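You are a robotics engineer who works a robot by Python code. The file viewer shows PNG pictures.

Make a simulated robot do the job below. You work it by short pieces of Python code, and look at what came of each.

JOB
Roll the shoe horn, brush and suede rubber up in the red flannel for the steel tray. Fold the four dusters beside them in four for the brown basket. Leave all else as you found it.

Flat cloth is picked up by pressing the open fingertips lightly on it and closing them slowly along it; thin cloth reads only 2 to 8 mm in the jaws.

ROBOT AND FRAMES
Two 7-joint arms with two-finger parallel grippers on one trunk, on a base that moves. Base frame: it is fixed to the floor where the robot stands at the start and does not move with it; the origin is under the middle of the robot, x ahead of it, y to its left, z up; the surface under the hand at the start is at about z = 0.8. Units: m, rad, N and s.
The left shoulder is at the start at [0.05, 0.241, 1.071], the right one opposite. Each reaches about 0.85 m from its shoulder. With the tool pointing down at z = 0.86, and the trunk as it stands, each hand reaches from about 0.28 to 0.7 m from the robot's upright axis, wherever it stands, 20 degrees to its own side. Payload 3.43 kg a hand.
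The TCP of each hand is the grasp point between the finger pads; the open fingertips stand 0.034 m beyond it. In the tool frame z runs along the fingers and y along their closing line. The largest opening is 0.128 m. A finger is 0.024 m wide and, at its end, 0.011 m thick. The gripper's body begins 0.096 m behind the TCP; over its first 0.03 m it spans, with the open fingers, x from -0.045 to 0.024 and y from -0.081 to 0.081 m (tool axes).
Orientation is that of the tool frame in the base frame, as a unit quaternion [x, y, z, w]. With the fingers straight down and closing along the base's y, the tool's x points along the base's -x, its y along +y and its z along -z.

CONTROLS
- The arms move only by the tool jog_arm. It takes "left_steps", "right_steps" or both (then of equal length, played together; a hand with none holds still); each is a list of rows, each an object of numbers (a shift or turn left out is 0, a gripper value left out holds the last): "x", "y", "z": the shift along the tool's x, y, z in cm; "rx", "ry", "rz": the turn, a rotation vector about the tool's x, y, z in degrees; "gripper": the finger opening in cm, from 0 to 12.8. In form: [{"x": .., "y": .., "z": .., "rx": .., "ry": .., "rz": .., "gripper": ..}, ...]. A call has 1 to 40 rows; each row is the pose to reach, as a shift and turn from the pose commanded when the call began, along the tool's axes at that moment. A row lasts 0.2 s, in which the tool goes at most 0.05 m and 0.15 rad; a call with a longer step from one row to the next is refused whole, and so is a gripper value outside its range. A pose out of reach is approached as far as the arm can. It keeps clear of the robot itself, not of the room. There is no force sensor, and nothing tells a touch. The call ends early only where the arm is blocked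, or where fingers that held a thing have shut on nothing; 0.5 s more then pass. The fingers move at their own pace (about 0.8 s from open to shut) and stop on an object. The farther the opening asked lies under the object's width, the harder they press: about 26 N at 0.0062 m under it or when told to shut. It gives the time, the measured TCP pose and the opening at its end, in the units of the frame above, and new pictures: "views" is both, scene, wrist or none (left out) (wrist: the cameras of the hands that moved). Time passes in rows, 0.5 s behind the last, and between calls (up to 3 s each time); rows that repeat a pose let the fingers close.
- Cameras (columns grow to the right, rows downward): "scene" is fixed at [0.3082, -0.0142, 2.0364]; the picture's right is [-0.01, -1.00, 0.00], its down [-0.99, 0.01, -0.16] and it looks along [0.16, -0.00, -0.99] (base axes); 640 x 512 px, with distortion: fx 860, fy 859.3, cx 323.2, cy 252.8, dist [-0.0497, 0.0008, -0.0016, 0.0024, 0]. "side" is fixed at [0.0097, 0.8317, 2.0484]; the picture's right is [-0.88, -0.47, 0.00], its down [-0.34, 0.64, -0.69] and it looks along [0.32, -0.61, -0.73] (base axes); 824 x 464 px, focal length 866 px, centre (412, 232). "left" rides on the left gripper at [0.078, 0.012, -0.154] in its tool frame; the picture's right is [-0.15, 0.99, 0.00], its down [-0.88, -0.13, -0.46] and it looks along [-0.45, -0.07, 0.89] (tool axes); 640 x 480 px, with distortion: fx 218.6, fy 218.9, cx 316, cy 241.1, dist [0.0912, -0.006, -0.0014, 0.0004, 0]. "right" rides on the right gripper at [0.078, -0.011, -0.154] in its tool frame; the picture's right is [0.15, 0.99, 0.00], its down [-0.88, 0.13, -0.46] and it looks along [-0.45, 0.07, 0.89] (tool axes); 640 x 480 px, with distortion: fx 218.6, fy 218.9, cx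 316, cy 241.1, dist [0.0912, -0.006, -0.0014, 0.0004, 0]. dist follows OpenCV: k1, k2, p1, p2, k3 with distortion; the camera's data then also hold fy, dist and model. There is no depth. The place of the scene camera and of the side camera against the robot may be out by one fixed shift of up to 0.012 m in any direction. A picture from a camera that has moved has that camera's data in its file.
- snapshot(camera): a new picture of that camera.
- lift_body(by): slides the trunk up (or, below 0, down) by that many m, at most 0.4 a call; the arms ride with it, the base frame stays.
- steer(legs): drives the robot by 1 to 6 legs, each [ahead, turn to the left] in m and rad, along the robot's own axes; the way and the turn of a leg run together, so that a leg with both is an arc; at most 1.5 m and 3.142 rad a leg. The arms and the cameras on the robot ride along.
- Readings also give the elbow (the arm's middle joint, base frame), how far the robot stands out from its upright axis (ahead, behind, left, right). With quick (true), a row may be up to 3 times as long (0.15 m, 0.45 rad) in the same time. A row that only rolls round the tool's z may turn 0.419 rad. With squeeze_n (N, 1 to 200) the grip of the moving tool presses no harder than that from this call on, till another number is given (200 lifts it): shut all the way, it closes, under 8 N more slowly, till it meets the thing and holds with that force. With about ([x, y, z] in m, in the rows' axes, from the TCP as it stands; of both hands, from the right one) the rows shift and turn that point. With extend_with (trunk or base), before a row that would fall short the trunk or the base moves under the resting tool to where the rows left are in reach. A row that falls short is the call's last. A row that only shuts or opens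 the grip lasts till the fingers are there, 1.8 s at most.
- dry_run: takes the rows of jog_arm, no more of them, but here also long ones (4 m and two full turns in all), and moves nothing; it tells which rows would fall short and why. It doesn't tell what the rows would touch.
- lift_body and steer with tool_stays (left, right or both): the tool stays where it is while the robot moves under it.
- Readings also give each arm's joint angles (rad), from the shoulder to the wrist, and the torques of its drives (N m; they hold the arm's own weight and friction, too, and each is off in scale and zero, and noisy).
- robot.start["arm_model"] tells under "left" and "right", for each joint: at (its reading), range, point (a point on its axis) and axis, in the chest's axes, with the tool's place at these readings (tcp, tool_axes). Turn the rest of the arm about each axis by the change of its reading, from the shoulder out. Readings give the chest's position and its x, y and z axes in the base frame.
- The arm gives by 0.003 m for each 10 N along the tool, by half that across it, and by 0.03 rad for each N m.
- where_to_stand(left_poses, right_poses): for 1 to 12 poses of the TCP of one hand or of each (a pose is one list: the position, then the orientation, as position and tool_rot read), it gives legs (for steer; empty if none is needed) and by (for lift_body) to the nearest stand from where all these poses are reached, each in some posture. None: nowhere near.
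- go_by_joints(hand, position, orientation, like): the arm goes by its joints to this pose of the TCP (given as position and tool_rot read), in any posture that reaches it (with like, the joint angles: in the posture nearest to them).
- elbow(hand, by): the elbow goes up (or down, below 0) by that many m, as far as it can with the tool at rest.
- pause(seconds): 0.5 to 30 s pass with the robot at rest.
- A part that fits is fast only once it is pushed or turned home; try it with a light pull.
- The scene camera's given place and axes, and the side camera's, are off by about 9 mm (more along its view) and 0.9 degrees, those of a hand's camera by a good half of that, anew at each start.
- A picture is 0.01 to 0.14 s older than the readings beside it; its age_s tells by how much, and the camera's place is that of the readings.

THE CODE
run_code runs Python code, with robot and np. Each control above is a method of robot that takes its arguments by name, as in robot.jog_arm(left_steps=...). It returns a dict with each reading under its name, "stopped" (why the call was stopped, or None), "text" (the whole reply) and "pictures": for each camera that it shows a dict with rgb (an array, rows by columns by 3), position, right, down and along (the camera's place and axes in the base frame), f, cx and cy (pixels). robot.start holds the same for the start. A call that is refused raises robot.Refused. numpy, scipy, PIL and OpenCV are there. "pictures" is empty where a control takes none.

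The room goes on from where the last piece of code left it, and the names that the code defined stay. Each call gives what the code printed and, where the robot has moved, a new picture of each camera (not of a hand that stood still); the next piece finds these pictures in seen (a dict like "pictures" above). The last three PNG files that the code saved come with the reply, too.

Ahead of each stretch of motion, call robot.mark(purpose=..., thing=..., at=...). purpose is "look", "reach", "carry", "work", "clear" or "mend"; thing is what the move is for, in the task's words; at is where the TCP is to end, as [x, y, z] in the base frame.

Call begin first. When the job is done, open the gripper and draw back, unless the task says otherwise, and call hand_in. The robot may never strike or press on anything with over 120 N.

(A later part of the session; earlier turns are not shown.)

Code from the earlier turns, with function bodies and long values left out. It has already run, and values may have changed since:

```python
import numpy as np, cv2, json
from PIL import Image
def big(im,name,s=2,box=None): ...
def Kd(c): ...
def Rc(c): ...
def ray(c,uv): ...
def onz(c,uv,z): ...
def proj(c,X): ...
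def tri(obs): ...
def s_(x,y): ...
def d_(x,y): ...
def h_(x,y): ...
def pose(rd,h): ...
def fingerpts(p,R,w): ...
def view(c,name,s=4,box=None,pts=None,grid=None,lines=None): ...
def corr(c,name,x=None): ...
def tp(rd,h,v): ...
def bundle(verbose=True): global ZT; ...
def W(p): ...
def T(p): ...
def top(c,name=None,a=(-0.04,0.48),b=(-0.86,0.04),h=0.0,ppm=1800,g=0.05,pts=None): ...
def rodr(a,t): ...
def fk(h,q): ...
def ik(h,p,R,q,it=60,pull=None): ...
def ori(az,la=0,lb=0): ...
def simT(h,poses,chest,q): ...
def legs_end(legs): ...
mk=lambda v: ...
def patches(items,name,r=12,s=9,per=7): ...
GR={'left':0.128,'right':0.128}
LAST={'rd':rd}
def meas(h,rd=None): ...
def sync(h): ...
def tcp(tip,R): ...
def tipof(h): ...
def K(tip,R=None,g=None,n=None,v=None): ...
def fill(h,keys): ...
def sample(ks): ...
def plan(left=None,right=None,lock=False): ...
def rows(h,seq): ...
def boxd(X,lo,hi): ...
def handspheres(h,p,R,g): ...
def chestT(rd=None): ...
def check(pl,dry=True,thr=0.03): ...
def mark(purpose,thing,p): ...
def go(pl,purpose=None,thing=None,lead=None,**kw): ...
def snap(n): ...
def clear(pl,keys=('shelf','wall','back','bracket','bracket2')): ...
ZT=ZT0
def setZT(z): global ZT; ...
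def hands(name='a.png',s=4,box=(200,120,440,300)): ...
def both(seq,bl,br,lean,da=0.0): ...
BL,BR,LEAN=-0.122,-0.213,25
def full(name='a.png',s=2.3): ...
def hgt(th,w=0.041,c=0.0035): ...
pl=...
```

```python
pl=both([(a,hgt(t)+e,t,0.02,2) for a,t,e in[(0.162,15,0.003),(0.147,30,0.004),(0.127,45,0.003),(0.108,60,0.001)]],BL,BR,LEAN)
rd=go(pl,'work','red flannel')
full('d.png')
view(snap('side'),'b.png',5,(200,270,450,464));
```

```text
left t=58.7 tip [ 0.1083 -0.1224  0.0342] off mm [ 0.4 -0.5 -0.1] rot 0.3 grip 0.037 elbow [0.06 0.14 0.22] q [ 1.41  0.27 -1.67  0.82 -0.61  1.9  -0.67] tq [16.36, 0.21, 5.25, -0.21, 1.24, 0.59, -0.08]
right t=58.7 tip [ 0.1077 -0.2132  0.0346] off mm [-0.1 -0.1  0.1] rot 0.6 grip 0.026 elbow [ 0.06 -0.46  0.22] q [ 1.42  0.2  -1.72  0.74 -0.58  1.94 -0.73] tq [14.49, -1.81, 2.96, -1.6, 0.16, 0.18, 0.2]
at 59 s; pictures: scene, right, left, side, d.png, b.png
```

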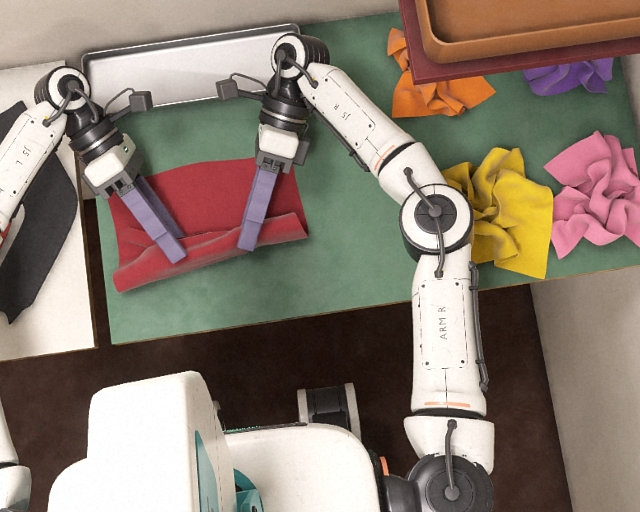

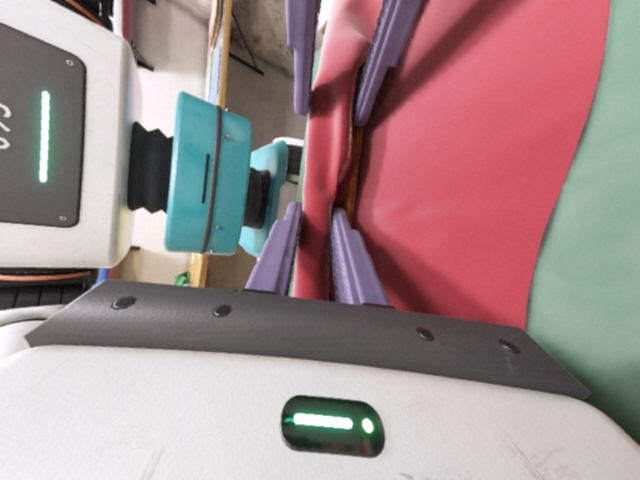

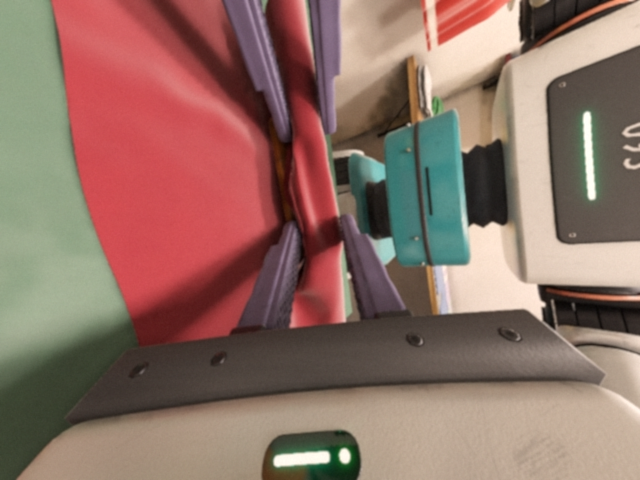

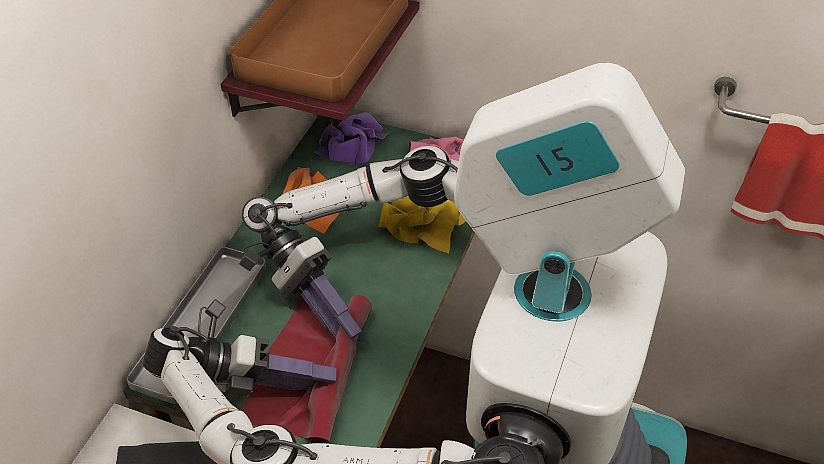

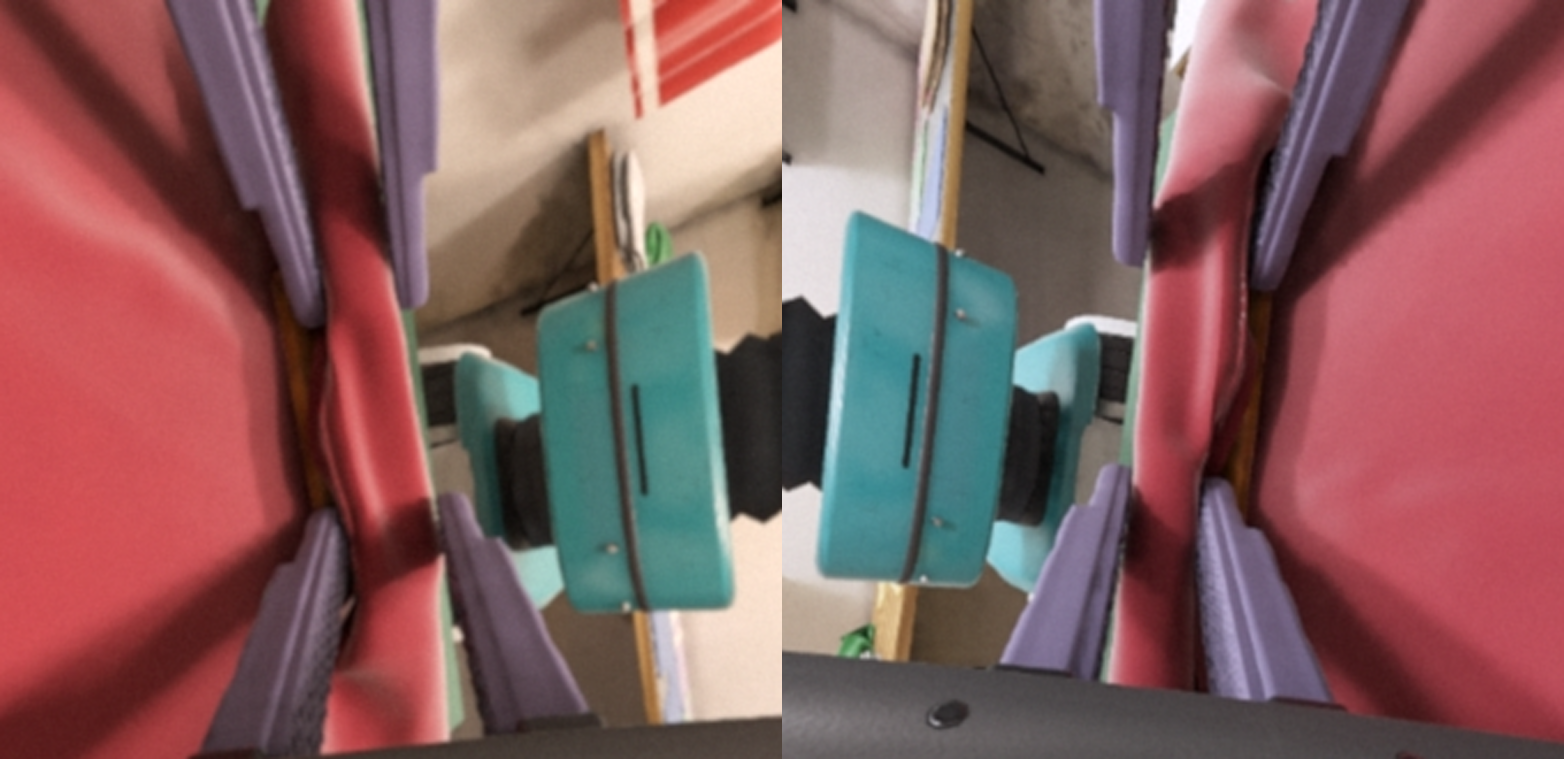

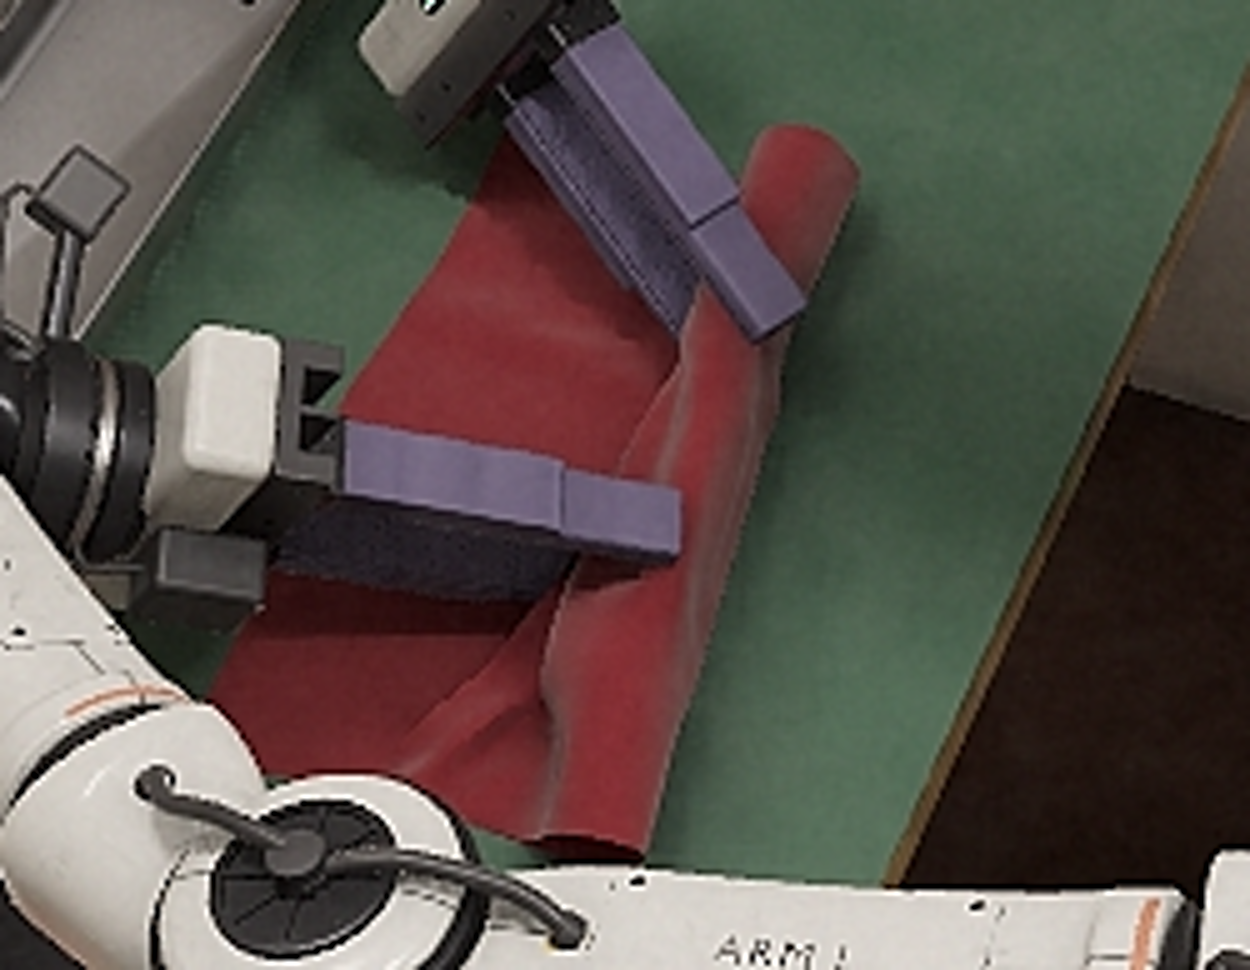

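```python
cl,cr=snap('left'),snap('right')
def gam(o,g=0.6): return (255*(o/255.)**g).astype('u1')
a=view(cl,None,6,(240,80,370,260),grid=10);b=view(cr,None,6,(280,70,410,250),grid=10)
Image.fromarray(gam(np.hstack([a,b]))).save('a.png')
top(snap('scene'),'b.png',(0.05,0.28),(-0.34,0.02),0.02,4000,0.02)
print(T(cl['position']),T(cr['position']))
```

```text
[ 0.2776 -0.12    0.143 ] [ 0.2745 -0.2249  0.1415]
at 63 s; pictures: a.png, b.png
```

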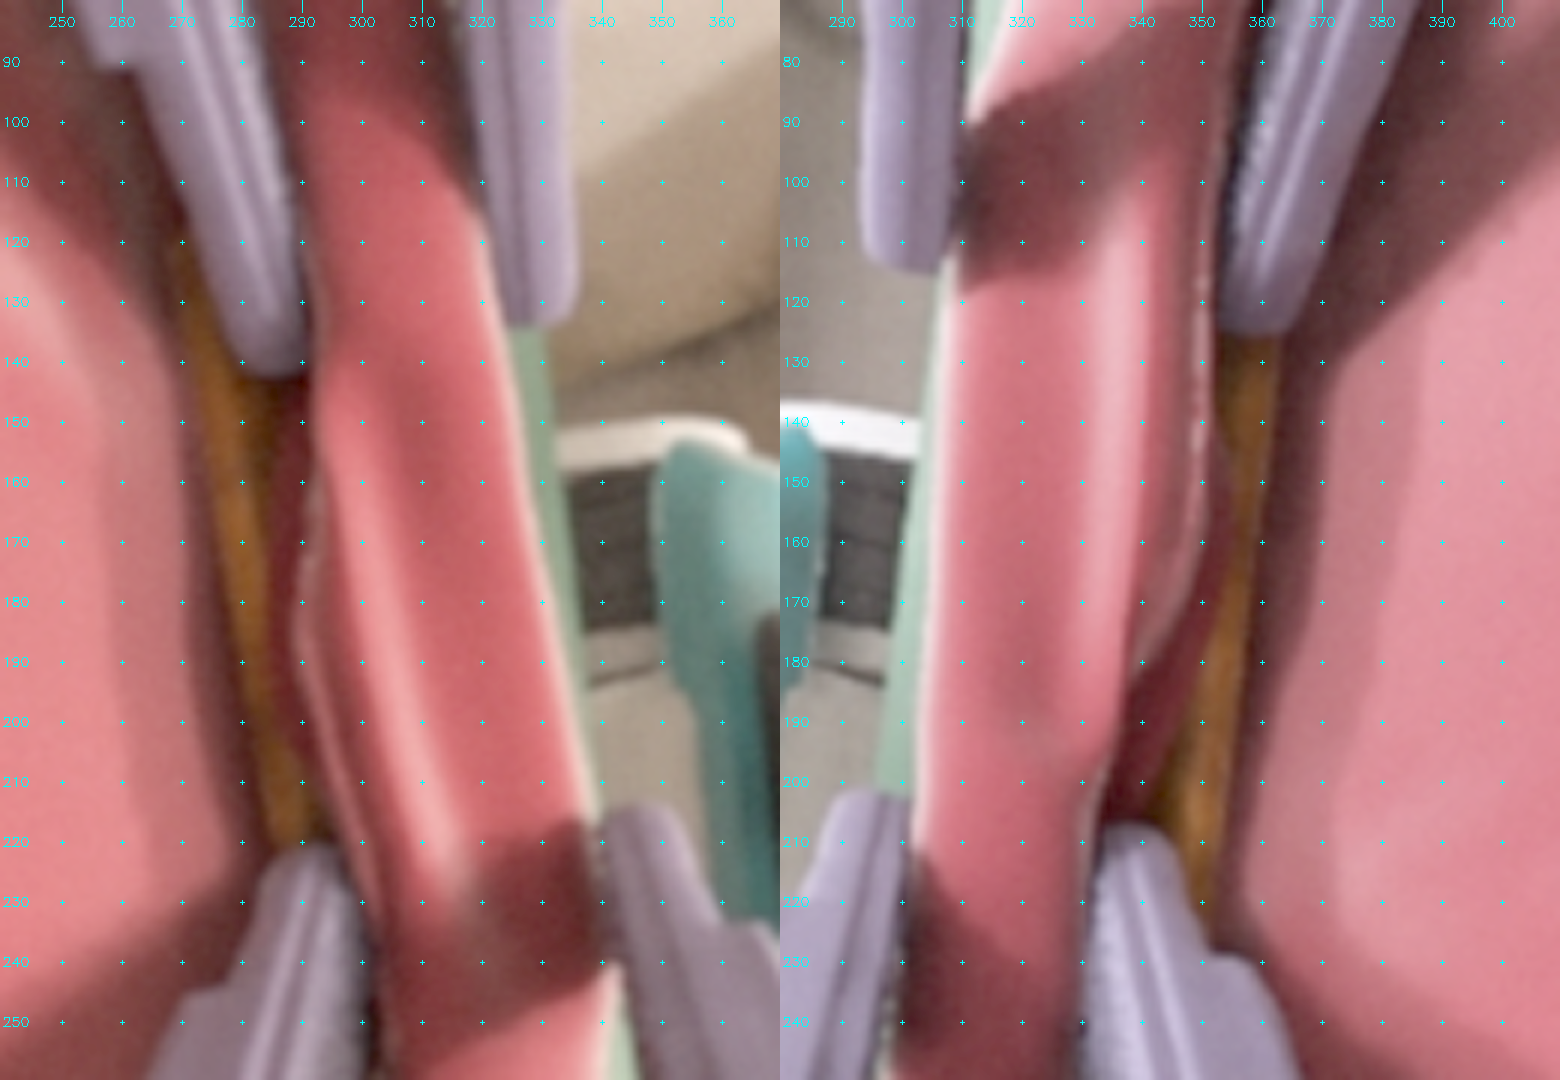

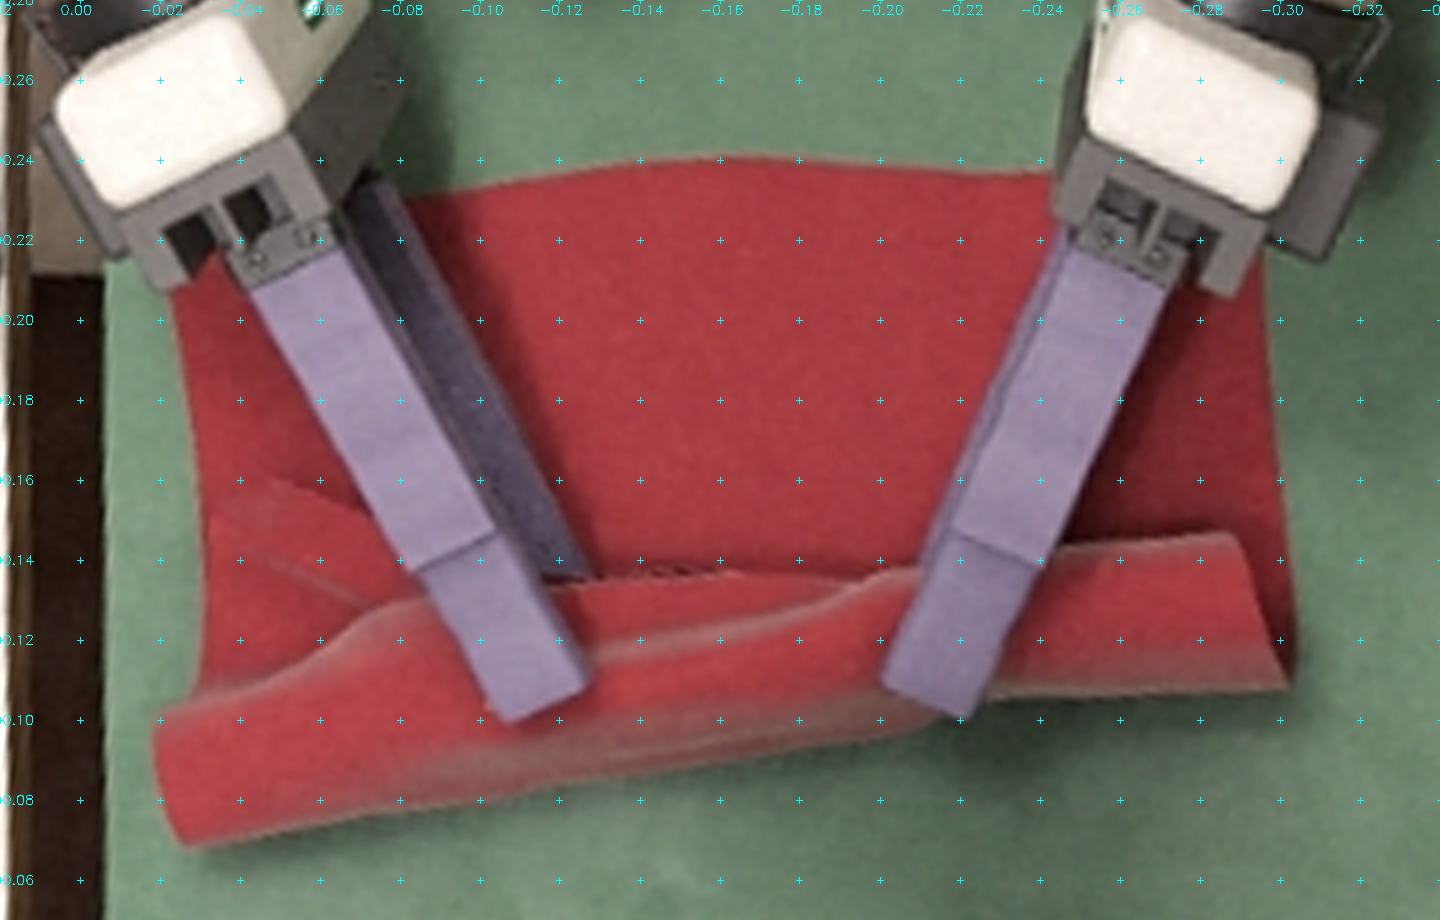

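```python
for h in (0.002,0.006,0.01):
    print(h,T(onz(cl,[(271,150),(277,190),(283,218)],ZT+h)).round(3).tolist(),T(onz(cr,[(363,135),(359,180),(354,218)],ZT+h)).round(3).tolist())
print('bright edge',T(onz(cl,[(276,150),(281,185)],ZT+0.007)).round(3).tolist(),T(onz(cl,[(276,150),(281,185)],ZT+0.012)).round(3).tolist())
for h in('left','right'):
    p,R=meas(h);w=LAST['rd'][h+'_grip_width']
    print(h,[(p+R.apply([x,y,0.034])).round(3).tolist() for y in(w/2+0.011,w/2,-w/2,-w/2-0.011) for x in(0,)])
view(snap('side'),'a.png',9,(270,330,400,450));
view(snap('scene'),'b.png',7,(100,190,320,300));
```

```text
0.002 [[0.125, -0.2, 0.002], [0.124, -0.165, 0.002], [0.121, -0.139, 0.002]] [[0.118, -0.133, 0.002], [0.122, -0.173, 0.002], [0.123, -0.208, 0.002]]
0.006 [[0.129, -0.198, 0.006], [0.129, -0.163, 0.006], [0.126, -0.138, 0.006]] [[0.122, -0.136, 0.006], [0.126, -0.175, 0.006], [0.128, -0.209, 0.006]]
0.01 [[0.133, -0.196, 0.01], [0.133, -0.162, 0.01], [0.13, -0.138, 0.01]] [[0.127, -0.138, 0.01], [0.131, -0.176, 0.01], [0.132, -0.209, 0.01]]
bright edge [[0.124, -0.199, 0.007], [0.123, -0.168, 0.007]] [[0.129, -0.196, 0.012], [0.129, -0.166, 0.012]]
left [[0.094, -0.122, 0.06], [0.099, -0.122, 0.05], [0.118, -0.122, 0.018], [0.123, -0.122, 0.009]]
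right [[0.12, -0.213, 0.014], [0.114, -0.213, 0.023], [0.101, -0.213, 0.046], [0.096, -0.213, 0.055]]
at 67 s; pictures: a.png, b.png
```

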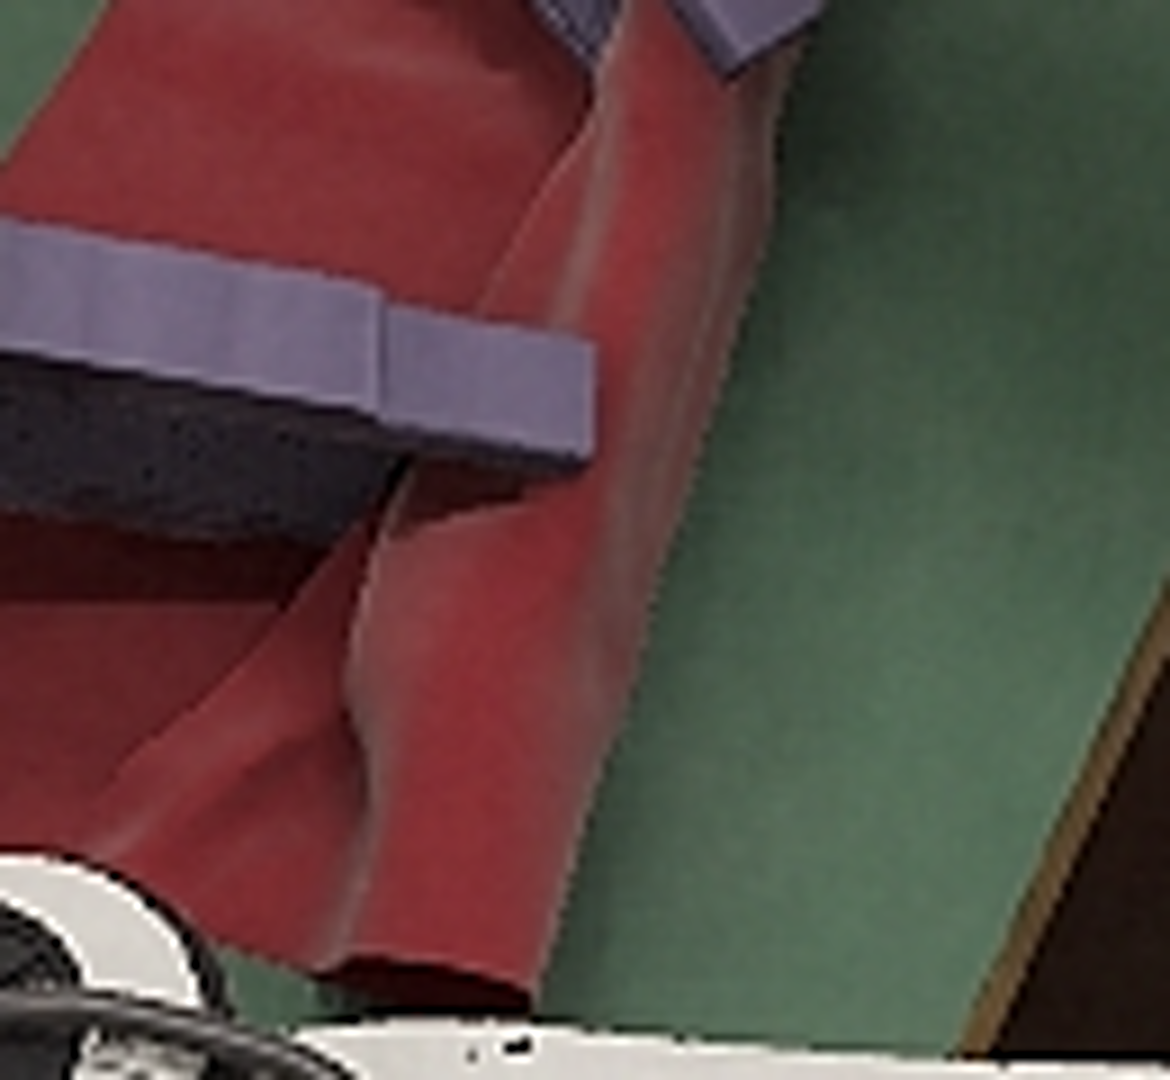

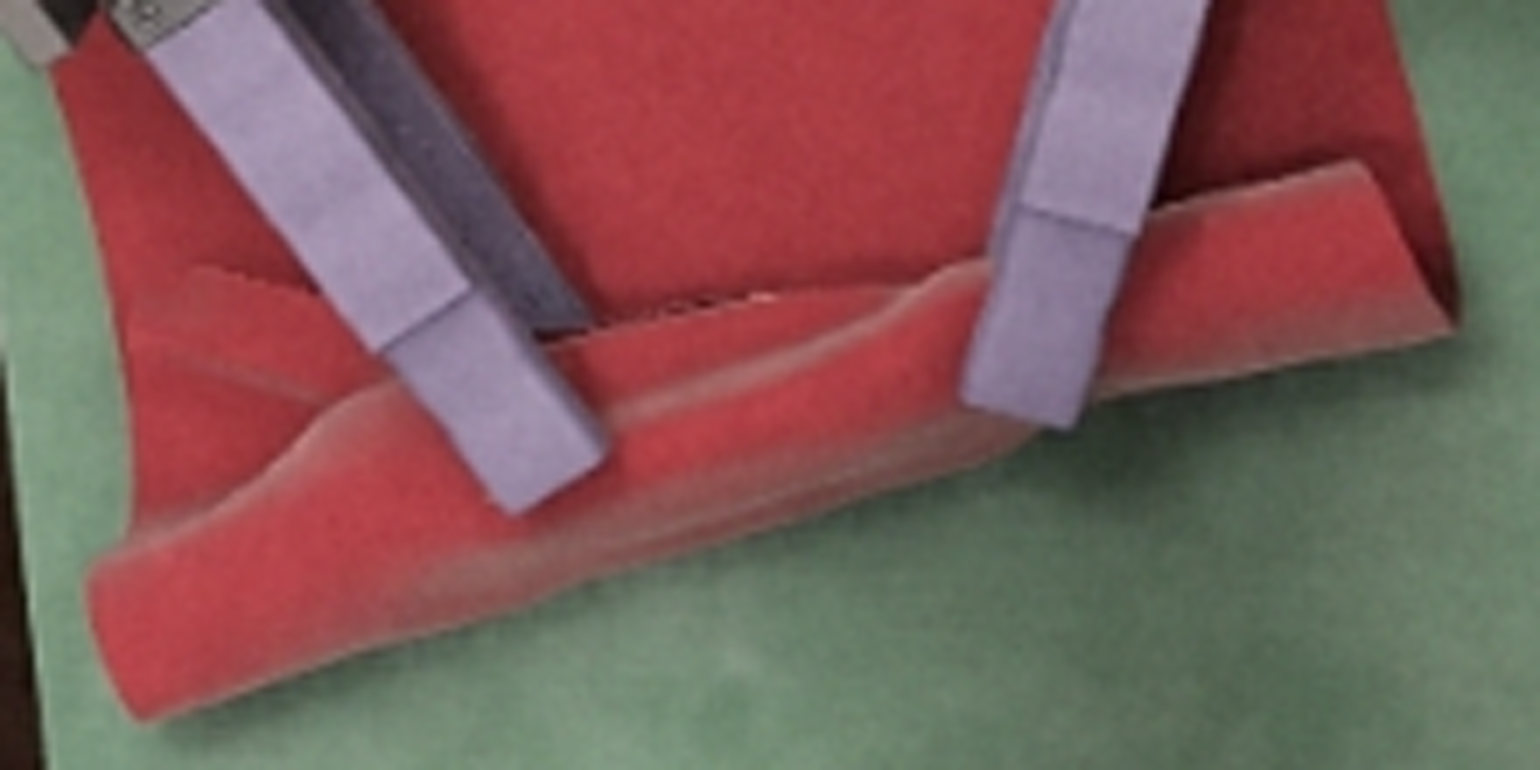

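```python
def cf(th): t=np.radians(th); return np.array([np.cos(t),0,-np.sin(t)]),np.array([-np.sin(t),0,-np.cos(t)])   # closing axis (toward far finger), finger axis
def RO(h,th,lean=None): lean=LEAN if lean is None else lean; return ori(-90,th,lean) if h=='left' else ori(90,th,-lean)
p=tipof('right'); c6,f6=cf(60); c3,f3=cf(-30)
tg=np.array([0.108,-0.164,0.034])+0.010*c3+0.006*f3; print(tg)
GR['right']=0.027
pl=plan(right=[K(p-0.005*c6,None,0.046,n=2),K(p-0.008*c6-0.028*f6+[0,-0.012,0.004],RO('right',44),0.05,n=2),K((0.122,-0.195,0.072),RO('right',5),0.048),K(tg-0.034*f3+[0,-0.014,0],RO('right',-30),0.046),K(tg,n=3)])
check(pl)
```

```text
[ 0.1197 -0.164   0.0338]
right 18 rows; ikerr 0.000 lim 0.09 (6, 0) q [ 1.85  0.58 -1.94  2.34 -2.22  0.94  0.33] near: {'table': (0.023, 1, 'hand23'), 'shelf': (0.019, 5, 'arm')}
hands apart 0.055 at row 0
every row is in reach
at 70 s; pictures: scene, side
```

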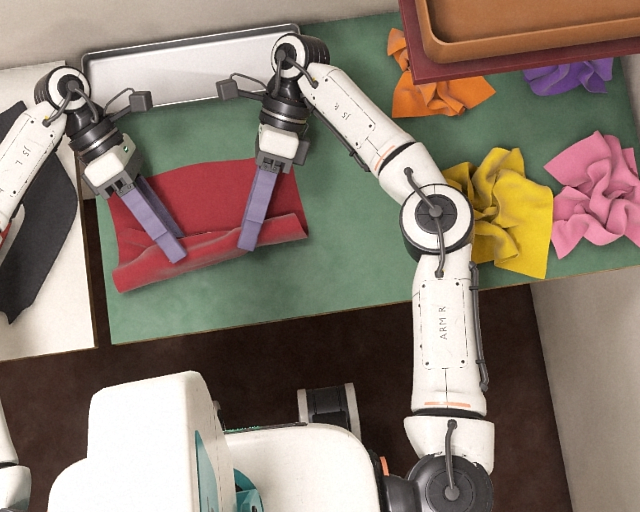

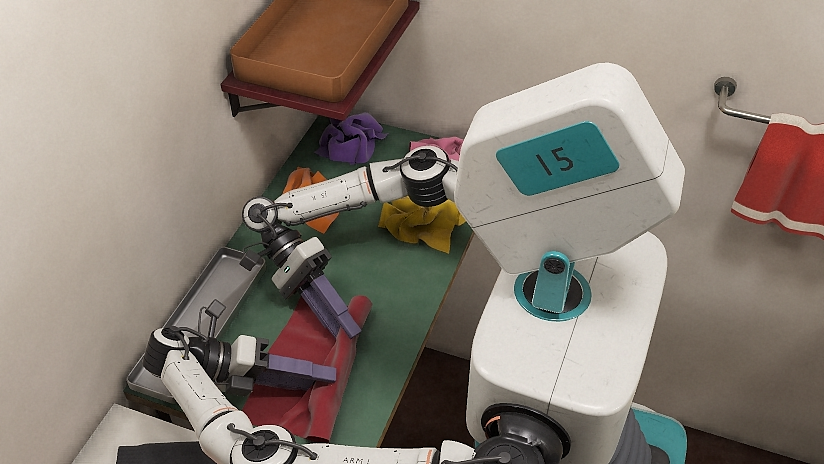

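```python
pl=plan(right=[K(p-0.005*c6,None,0.046,n=2),K(p-0.010*c6-0.020*f6+[0,0,0.004],RO('right',45),0.052,n=2),K((0.118,-0.19,0.068),RO('right',5),0.05),K(tg-0.034*f3+[0,-0.014,0],RO('right',-30),0.046),K(tg,n=3)])
check(pl,dry=False)
rd=go(pl,'reach','red flannel',squeeze_n=8)
full('d.png')
view(snap('scene'),'b.png',6,(100,170,330,310));
```

```text
right 18 rows; ikerr 0.000 lim 0.09 (6, 0) q [ 1.85  0.57 -1.95  2.34 -2.22  0.94  0.33] near: {'table': (0.023, 1, 'hand23'), 'shelf': (0.026, 5, 'arm')}
hands apart 0.055 at row 0
right t=74.6 tip [ 0.1198 -0.164   0.0335] off mm [ 0.2  0.1 -0.2] rot 0.2 grip 0.046 elbow [ 0.01 -0.56  0.34] q [ 1.86  0.57 -1.95  2.34 -2.21  0.94  0.33] tq [10.76, -0.79, 5.02, -2.23, -0.88, -0.21, 0.12]
at 76 s; pictures: scene, right, side, d.png, b.png
```

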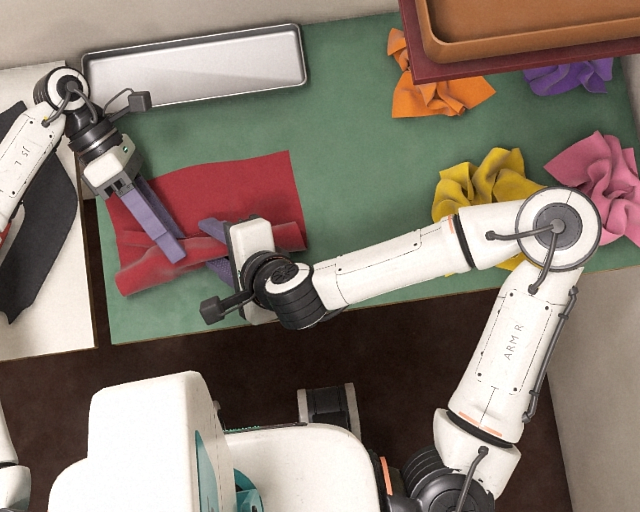

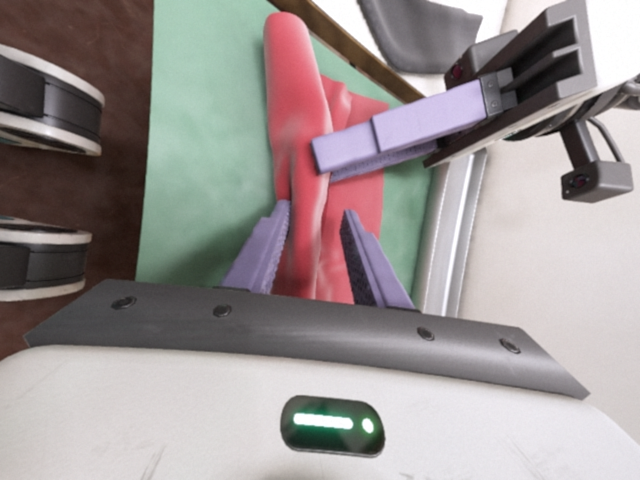

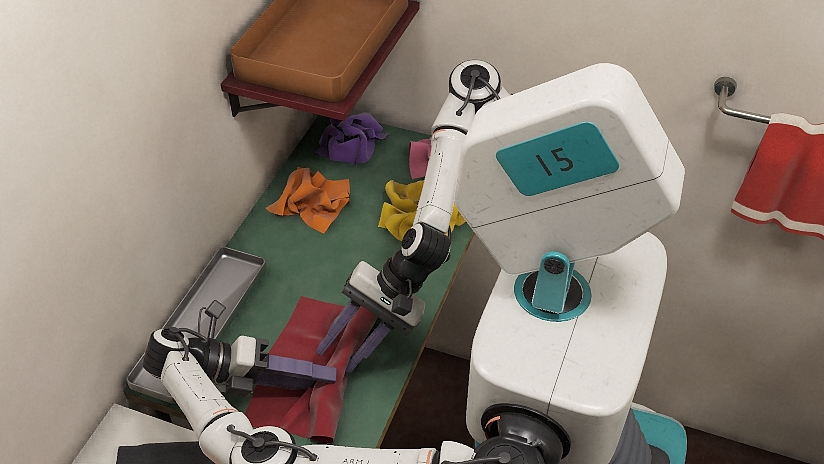

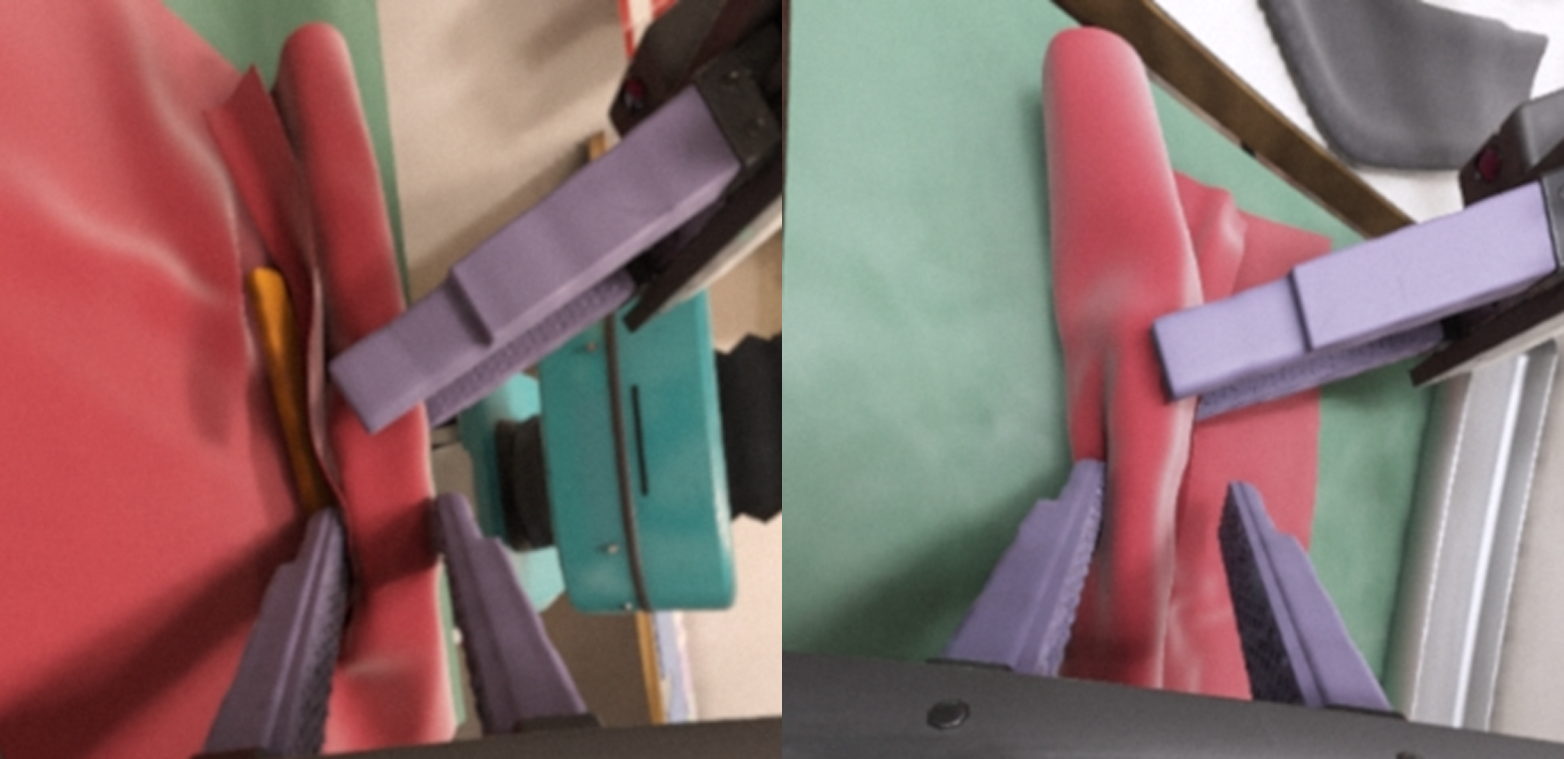

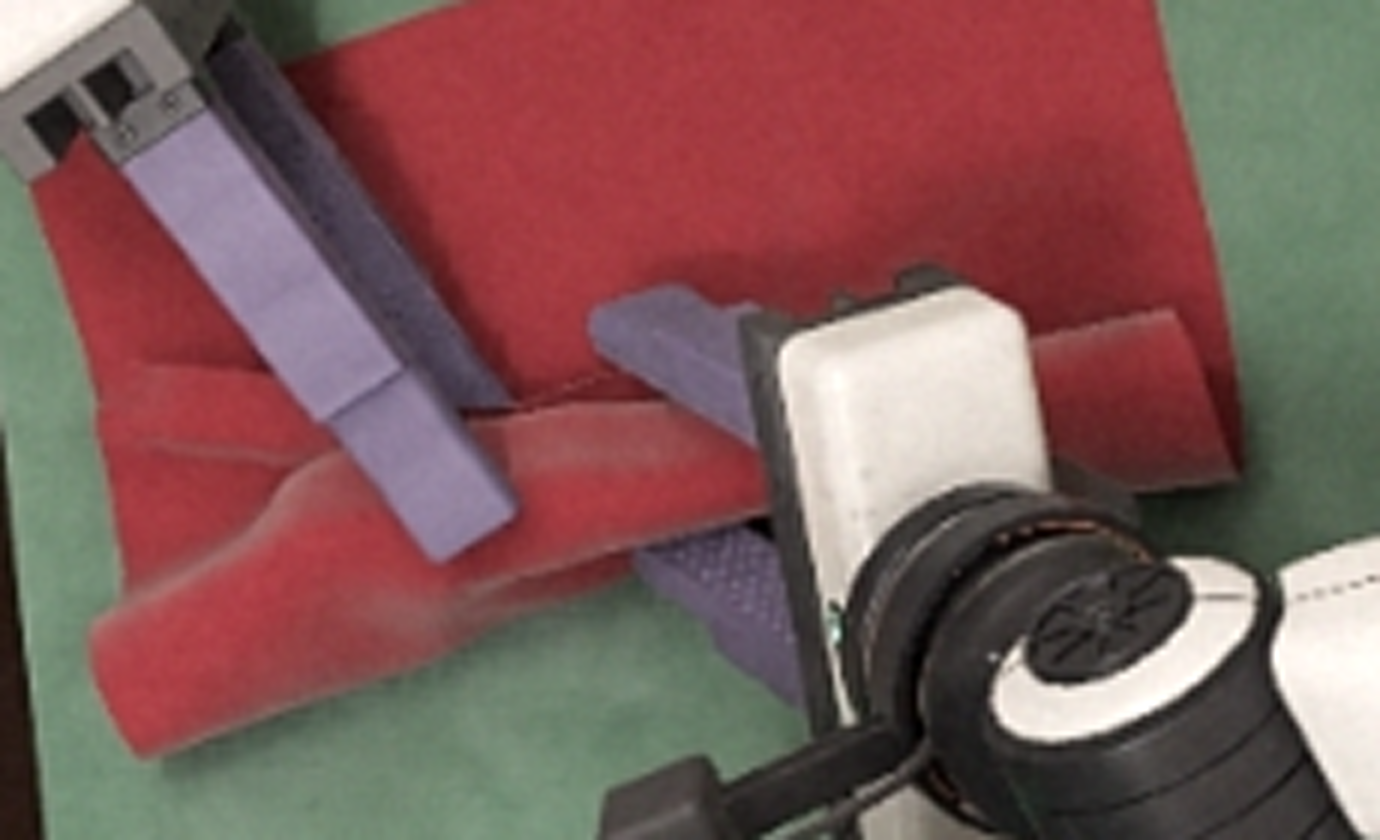

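```python
cl,cr,cs=snap('left'),snap('right'),snap('scene')
print('horn tip',T(onz(cl,[(265,118),(277,190)],ZT+0.007)))
def box_lines(p,c,f,u0,u1,f0,f1,b0,b1):
    L=[]
    for u in(u0,u1):
        for ff in(f0,f1): L.append(W([p+u*c+ff*f+[0,b,0] for b in np.linspace(b0,b1,8)]))
    return L
Ls=box_lines(np.array([0.108,0,0.034]),c3,f3,0,0.019,-0.018,0.016,-0.08,-0.17)
a=view(cr,None,4,(220,0,400,290),lines=Ls);b=view(cl,None,4,(230,0,410,290),lines=Ls)
Image.fromarray(np.hstack([a,b])).save('a.png')
view(cs,'b.png',7,(100,190,320,310),lines=Ls);
```

```text
horn tip [[ 0.1303 -0.2244  0.007 ]
 [ 0.1284 -0.1634  0.007 ]]
at 76 s; pictures: a.png, b.png
```

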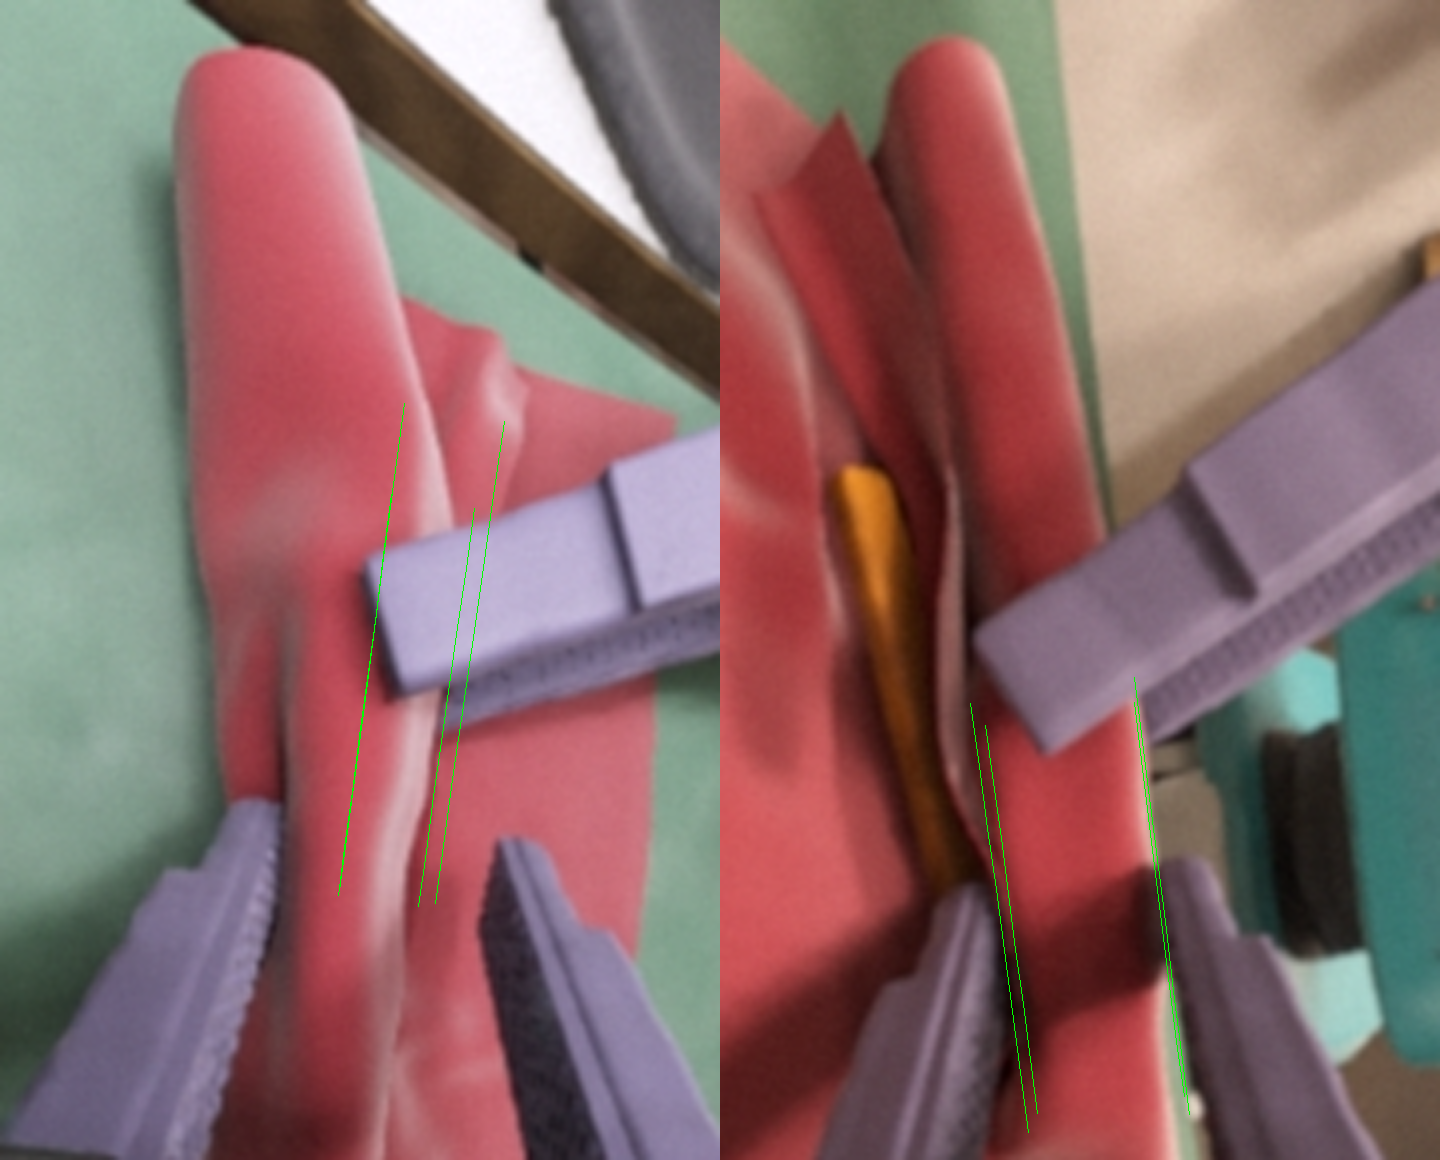

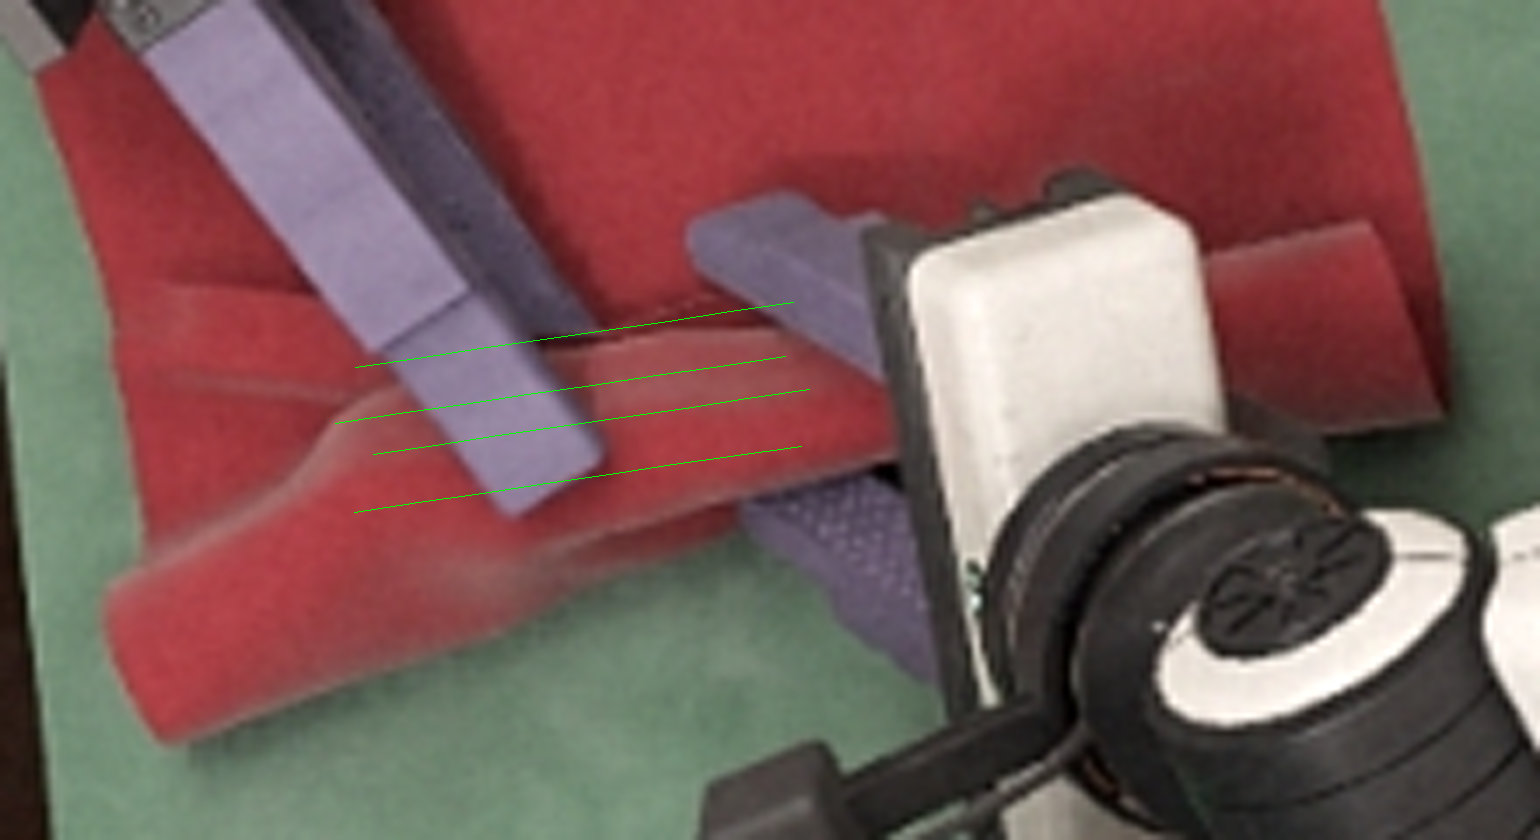

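```python
tg2=tg-0.0045*c3
rd=go(plan(right=[K(tg2,None,0.024,n=3),K(tg2,None,0.008,n=1)]),'reach','red flannel')
p=tipof('left'); GR['left']=0.037
tl=tg2*[1,0,1]+[0,-0.096,0]
pl=plan(left=[K(p-0.005*c6,None,0.048,n=2),K(p-0.011*c6-0.020*f6+[0,0.004,0.004],RO('left',45),0.056,n=2),K((0.116,-0.10,0.068),RO('left',5),0.056),K(tl-0.034*f3+[0,0.014,0],RO('left',-30),0.052),K(tl,n=3)])
check(pl,dry=False)
```

```text
right t=78.0 tip [ 0.1152 -0.1641  0.0313] off mm [-0.5 -0.1 -0.2] rot 0.2 grip 0.0235 elbow [ 0.01 -0.56  0.34] q [ 1.85  0.57 -1.95  2.35 -2.23  0.95  0.34] tq [10.78, -0.8, 4.5, -2.07, -1.02, -0.05, 0.14]
left 18 rows; ikerr 0.014 lim 0.02 (4, 14) q [ 1.58  0.96 -1.7   2.47 -2.19  1.05  0.01] near: {'table': (0.022, 0, 'hand27')}
hands apart 0.032 at row 17
at 78 s; pictures: scene, right, side
```

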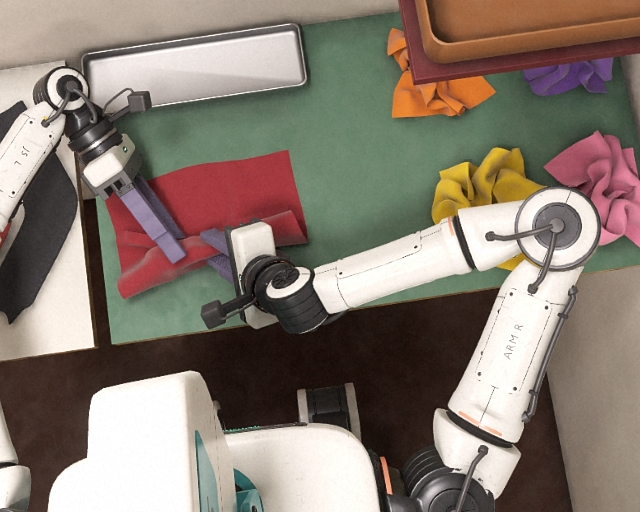

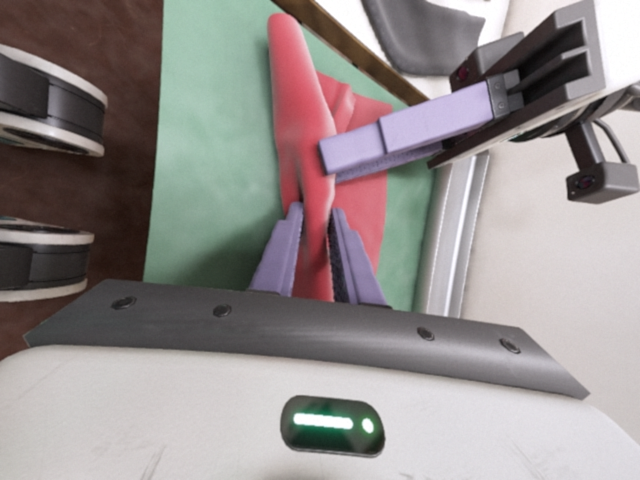

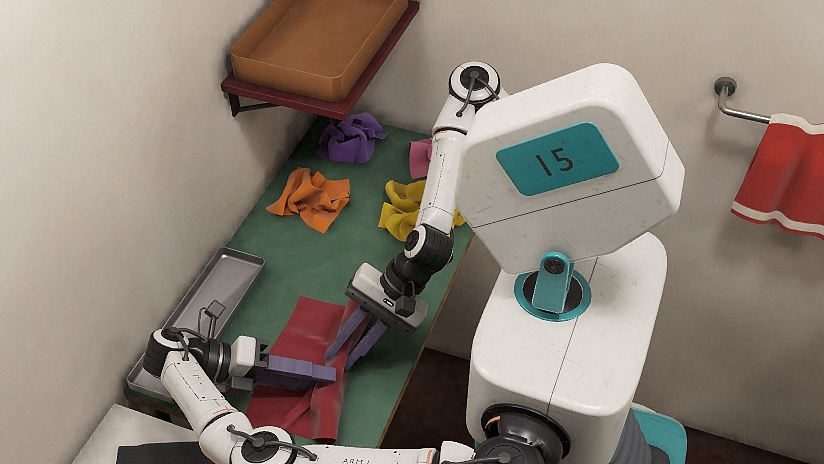

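```python
c15,f15=cf(-15)
tr=np.array([0.121,-0.164,0.0295]); tl=np.array([0.119,-0.097,0.0295])
pl=plan(left=[K(p-0.005*c6,None,0.048,n=2),K(p-0.011*c6-0.020*f6+[0,0.004,0.004],RO('left',45),0.056,n=2),K((0.120,-0.10,0.068),RO('left',10),0.058),K(tl-0.034*f15+[0,0.014,0],RO('left',-15),0.056),K(tl,n=3)],
        right=[K(tg2,n=6),K(tr,RO('right',-15),n=6)])
check(pl)
```

```text
left 16 rows; ikerr 0.000 lim 0.12 (6, 0) q [ 1.74  0.9  -1.77  2.26 -1.71  0.97 -0.21] near: {'table': (0.022, 0, 'hand27')}
right 16 rows; ikerr 0.000 lim 0.16 (4, 0) q [ 1.9   0.57 -1.93  2.14 -1.7   0.83 -0.02] near: {}
hands apart 0.031 at row 15
every row is in reach
at 78 s; pictures: scene, side
```

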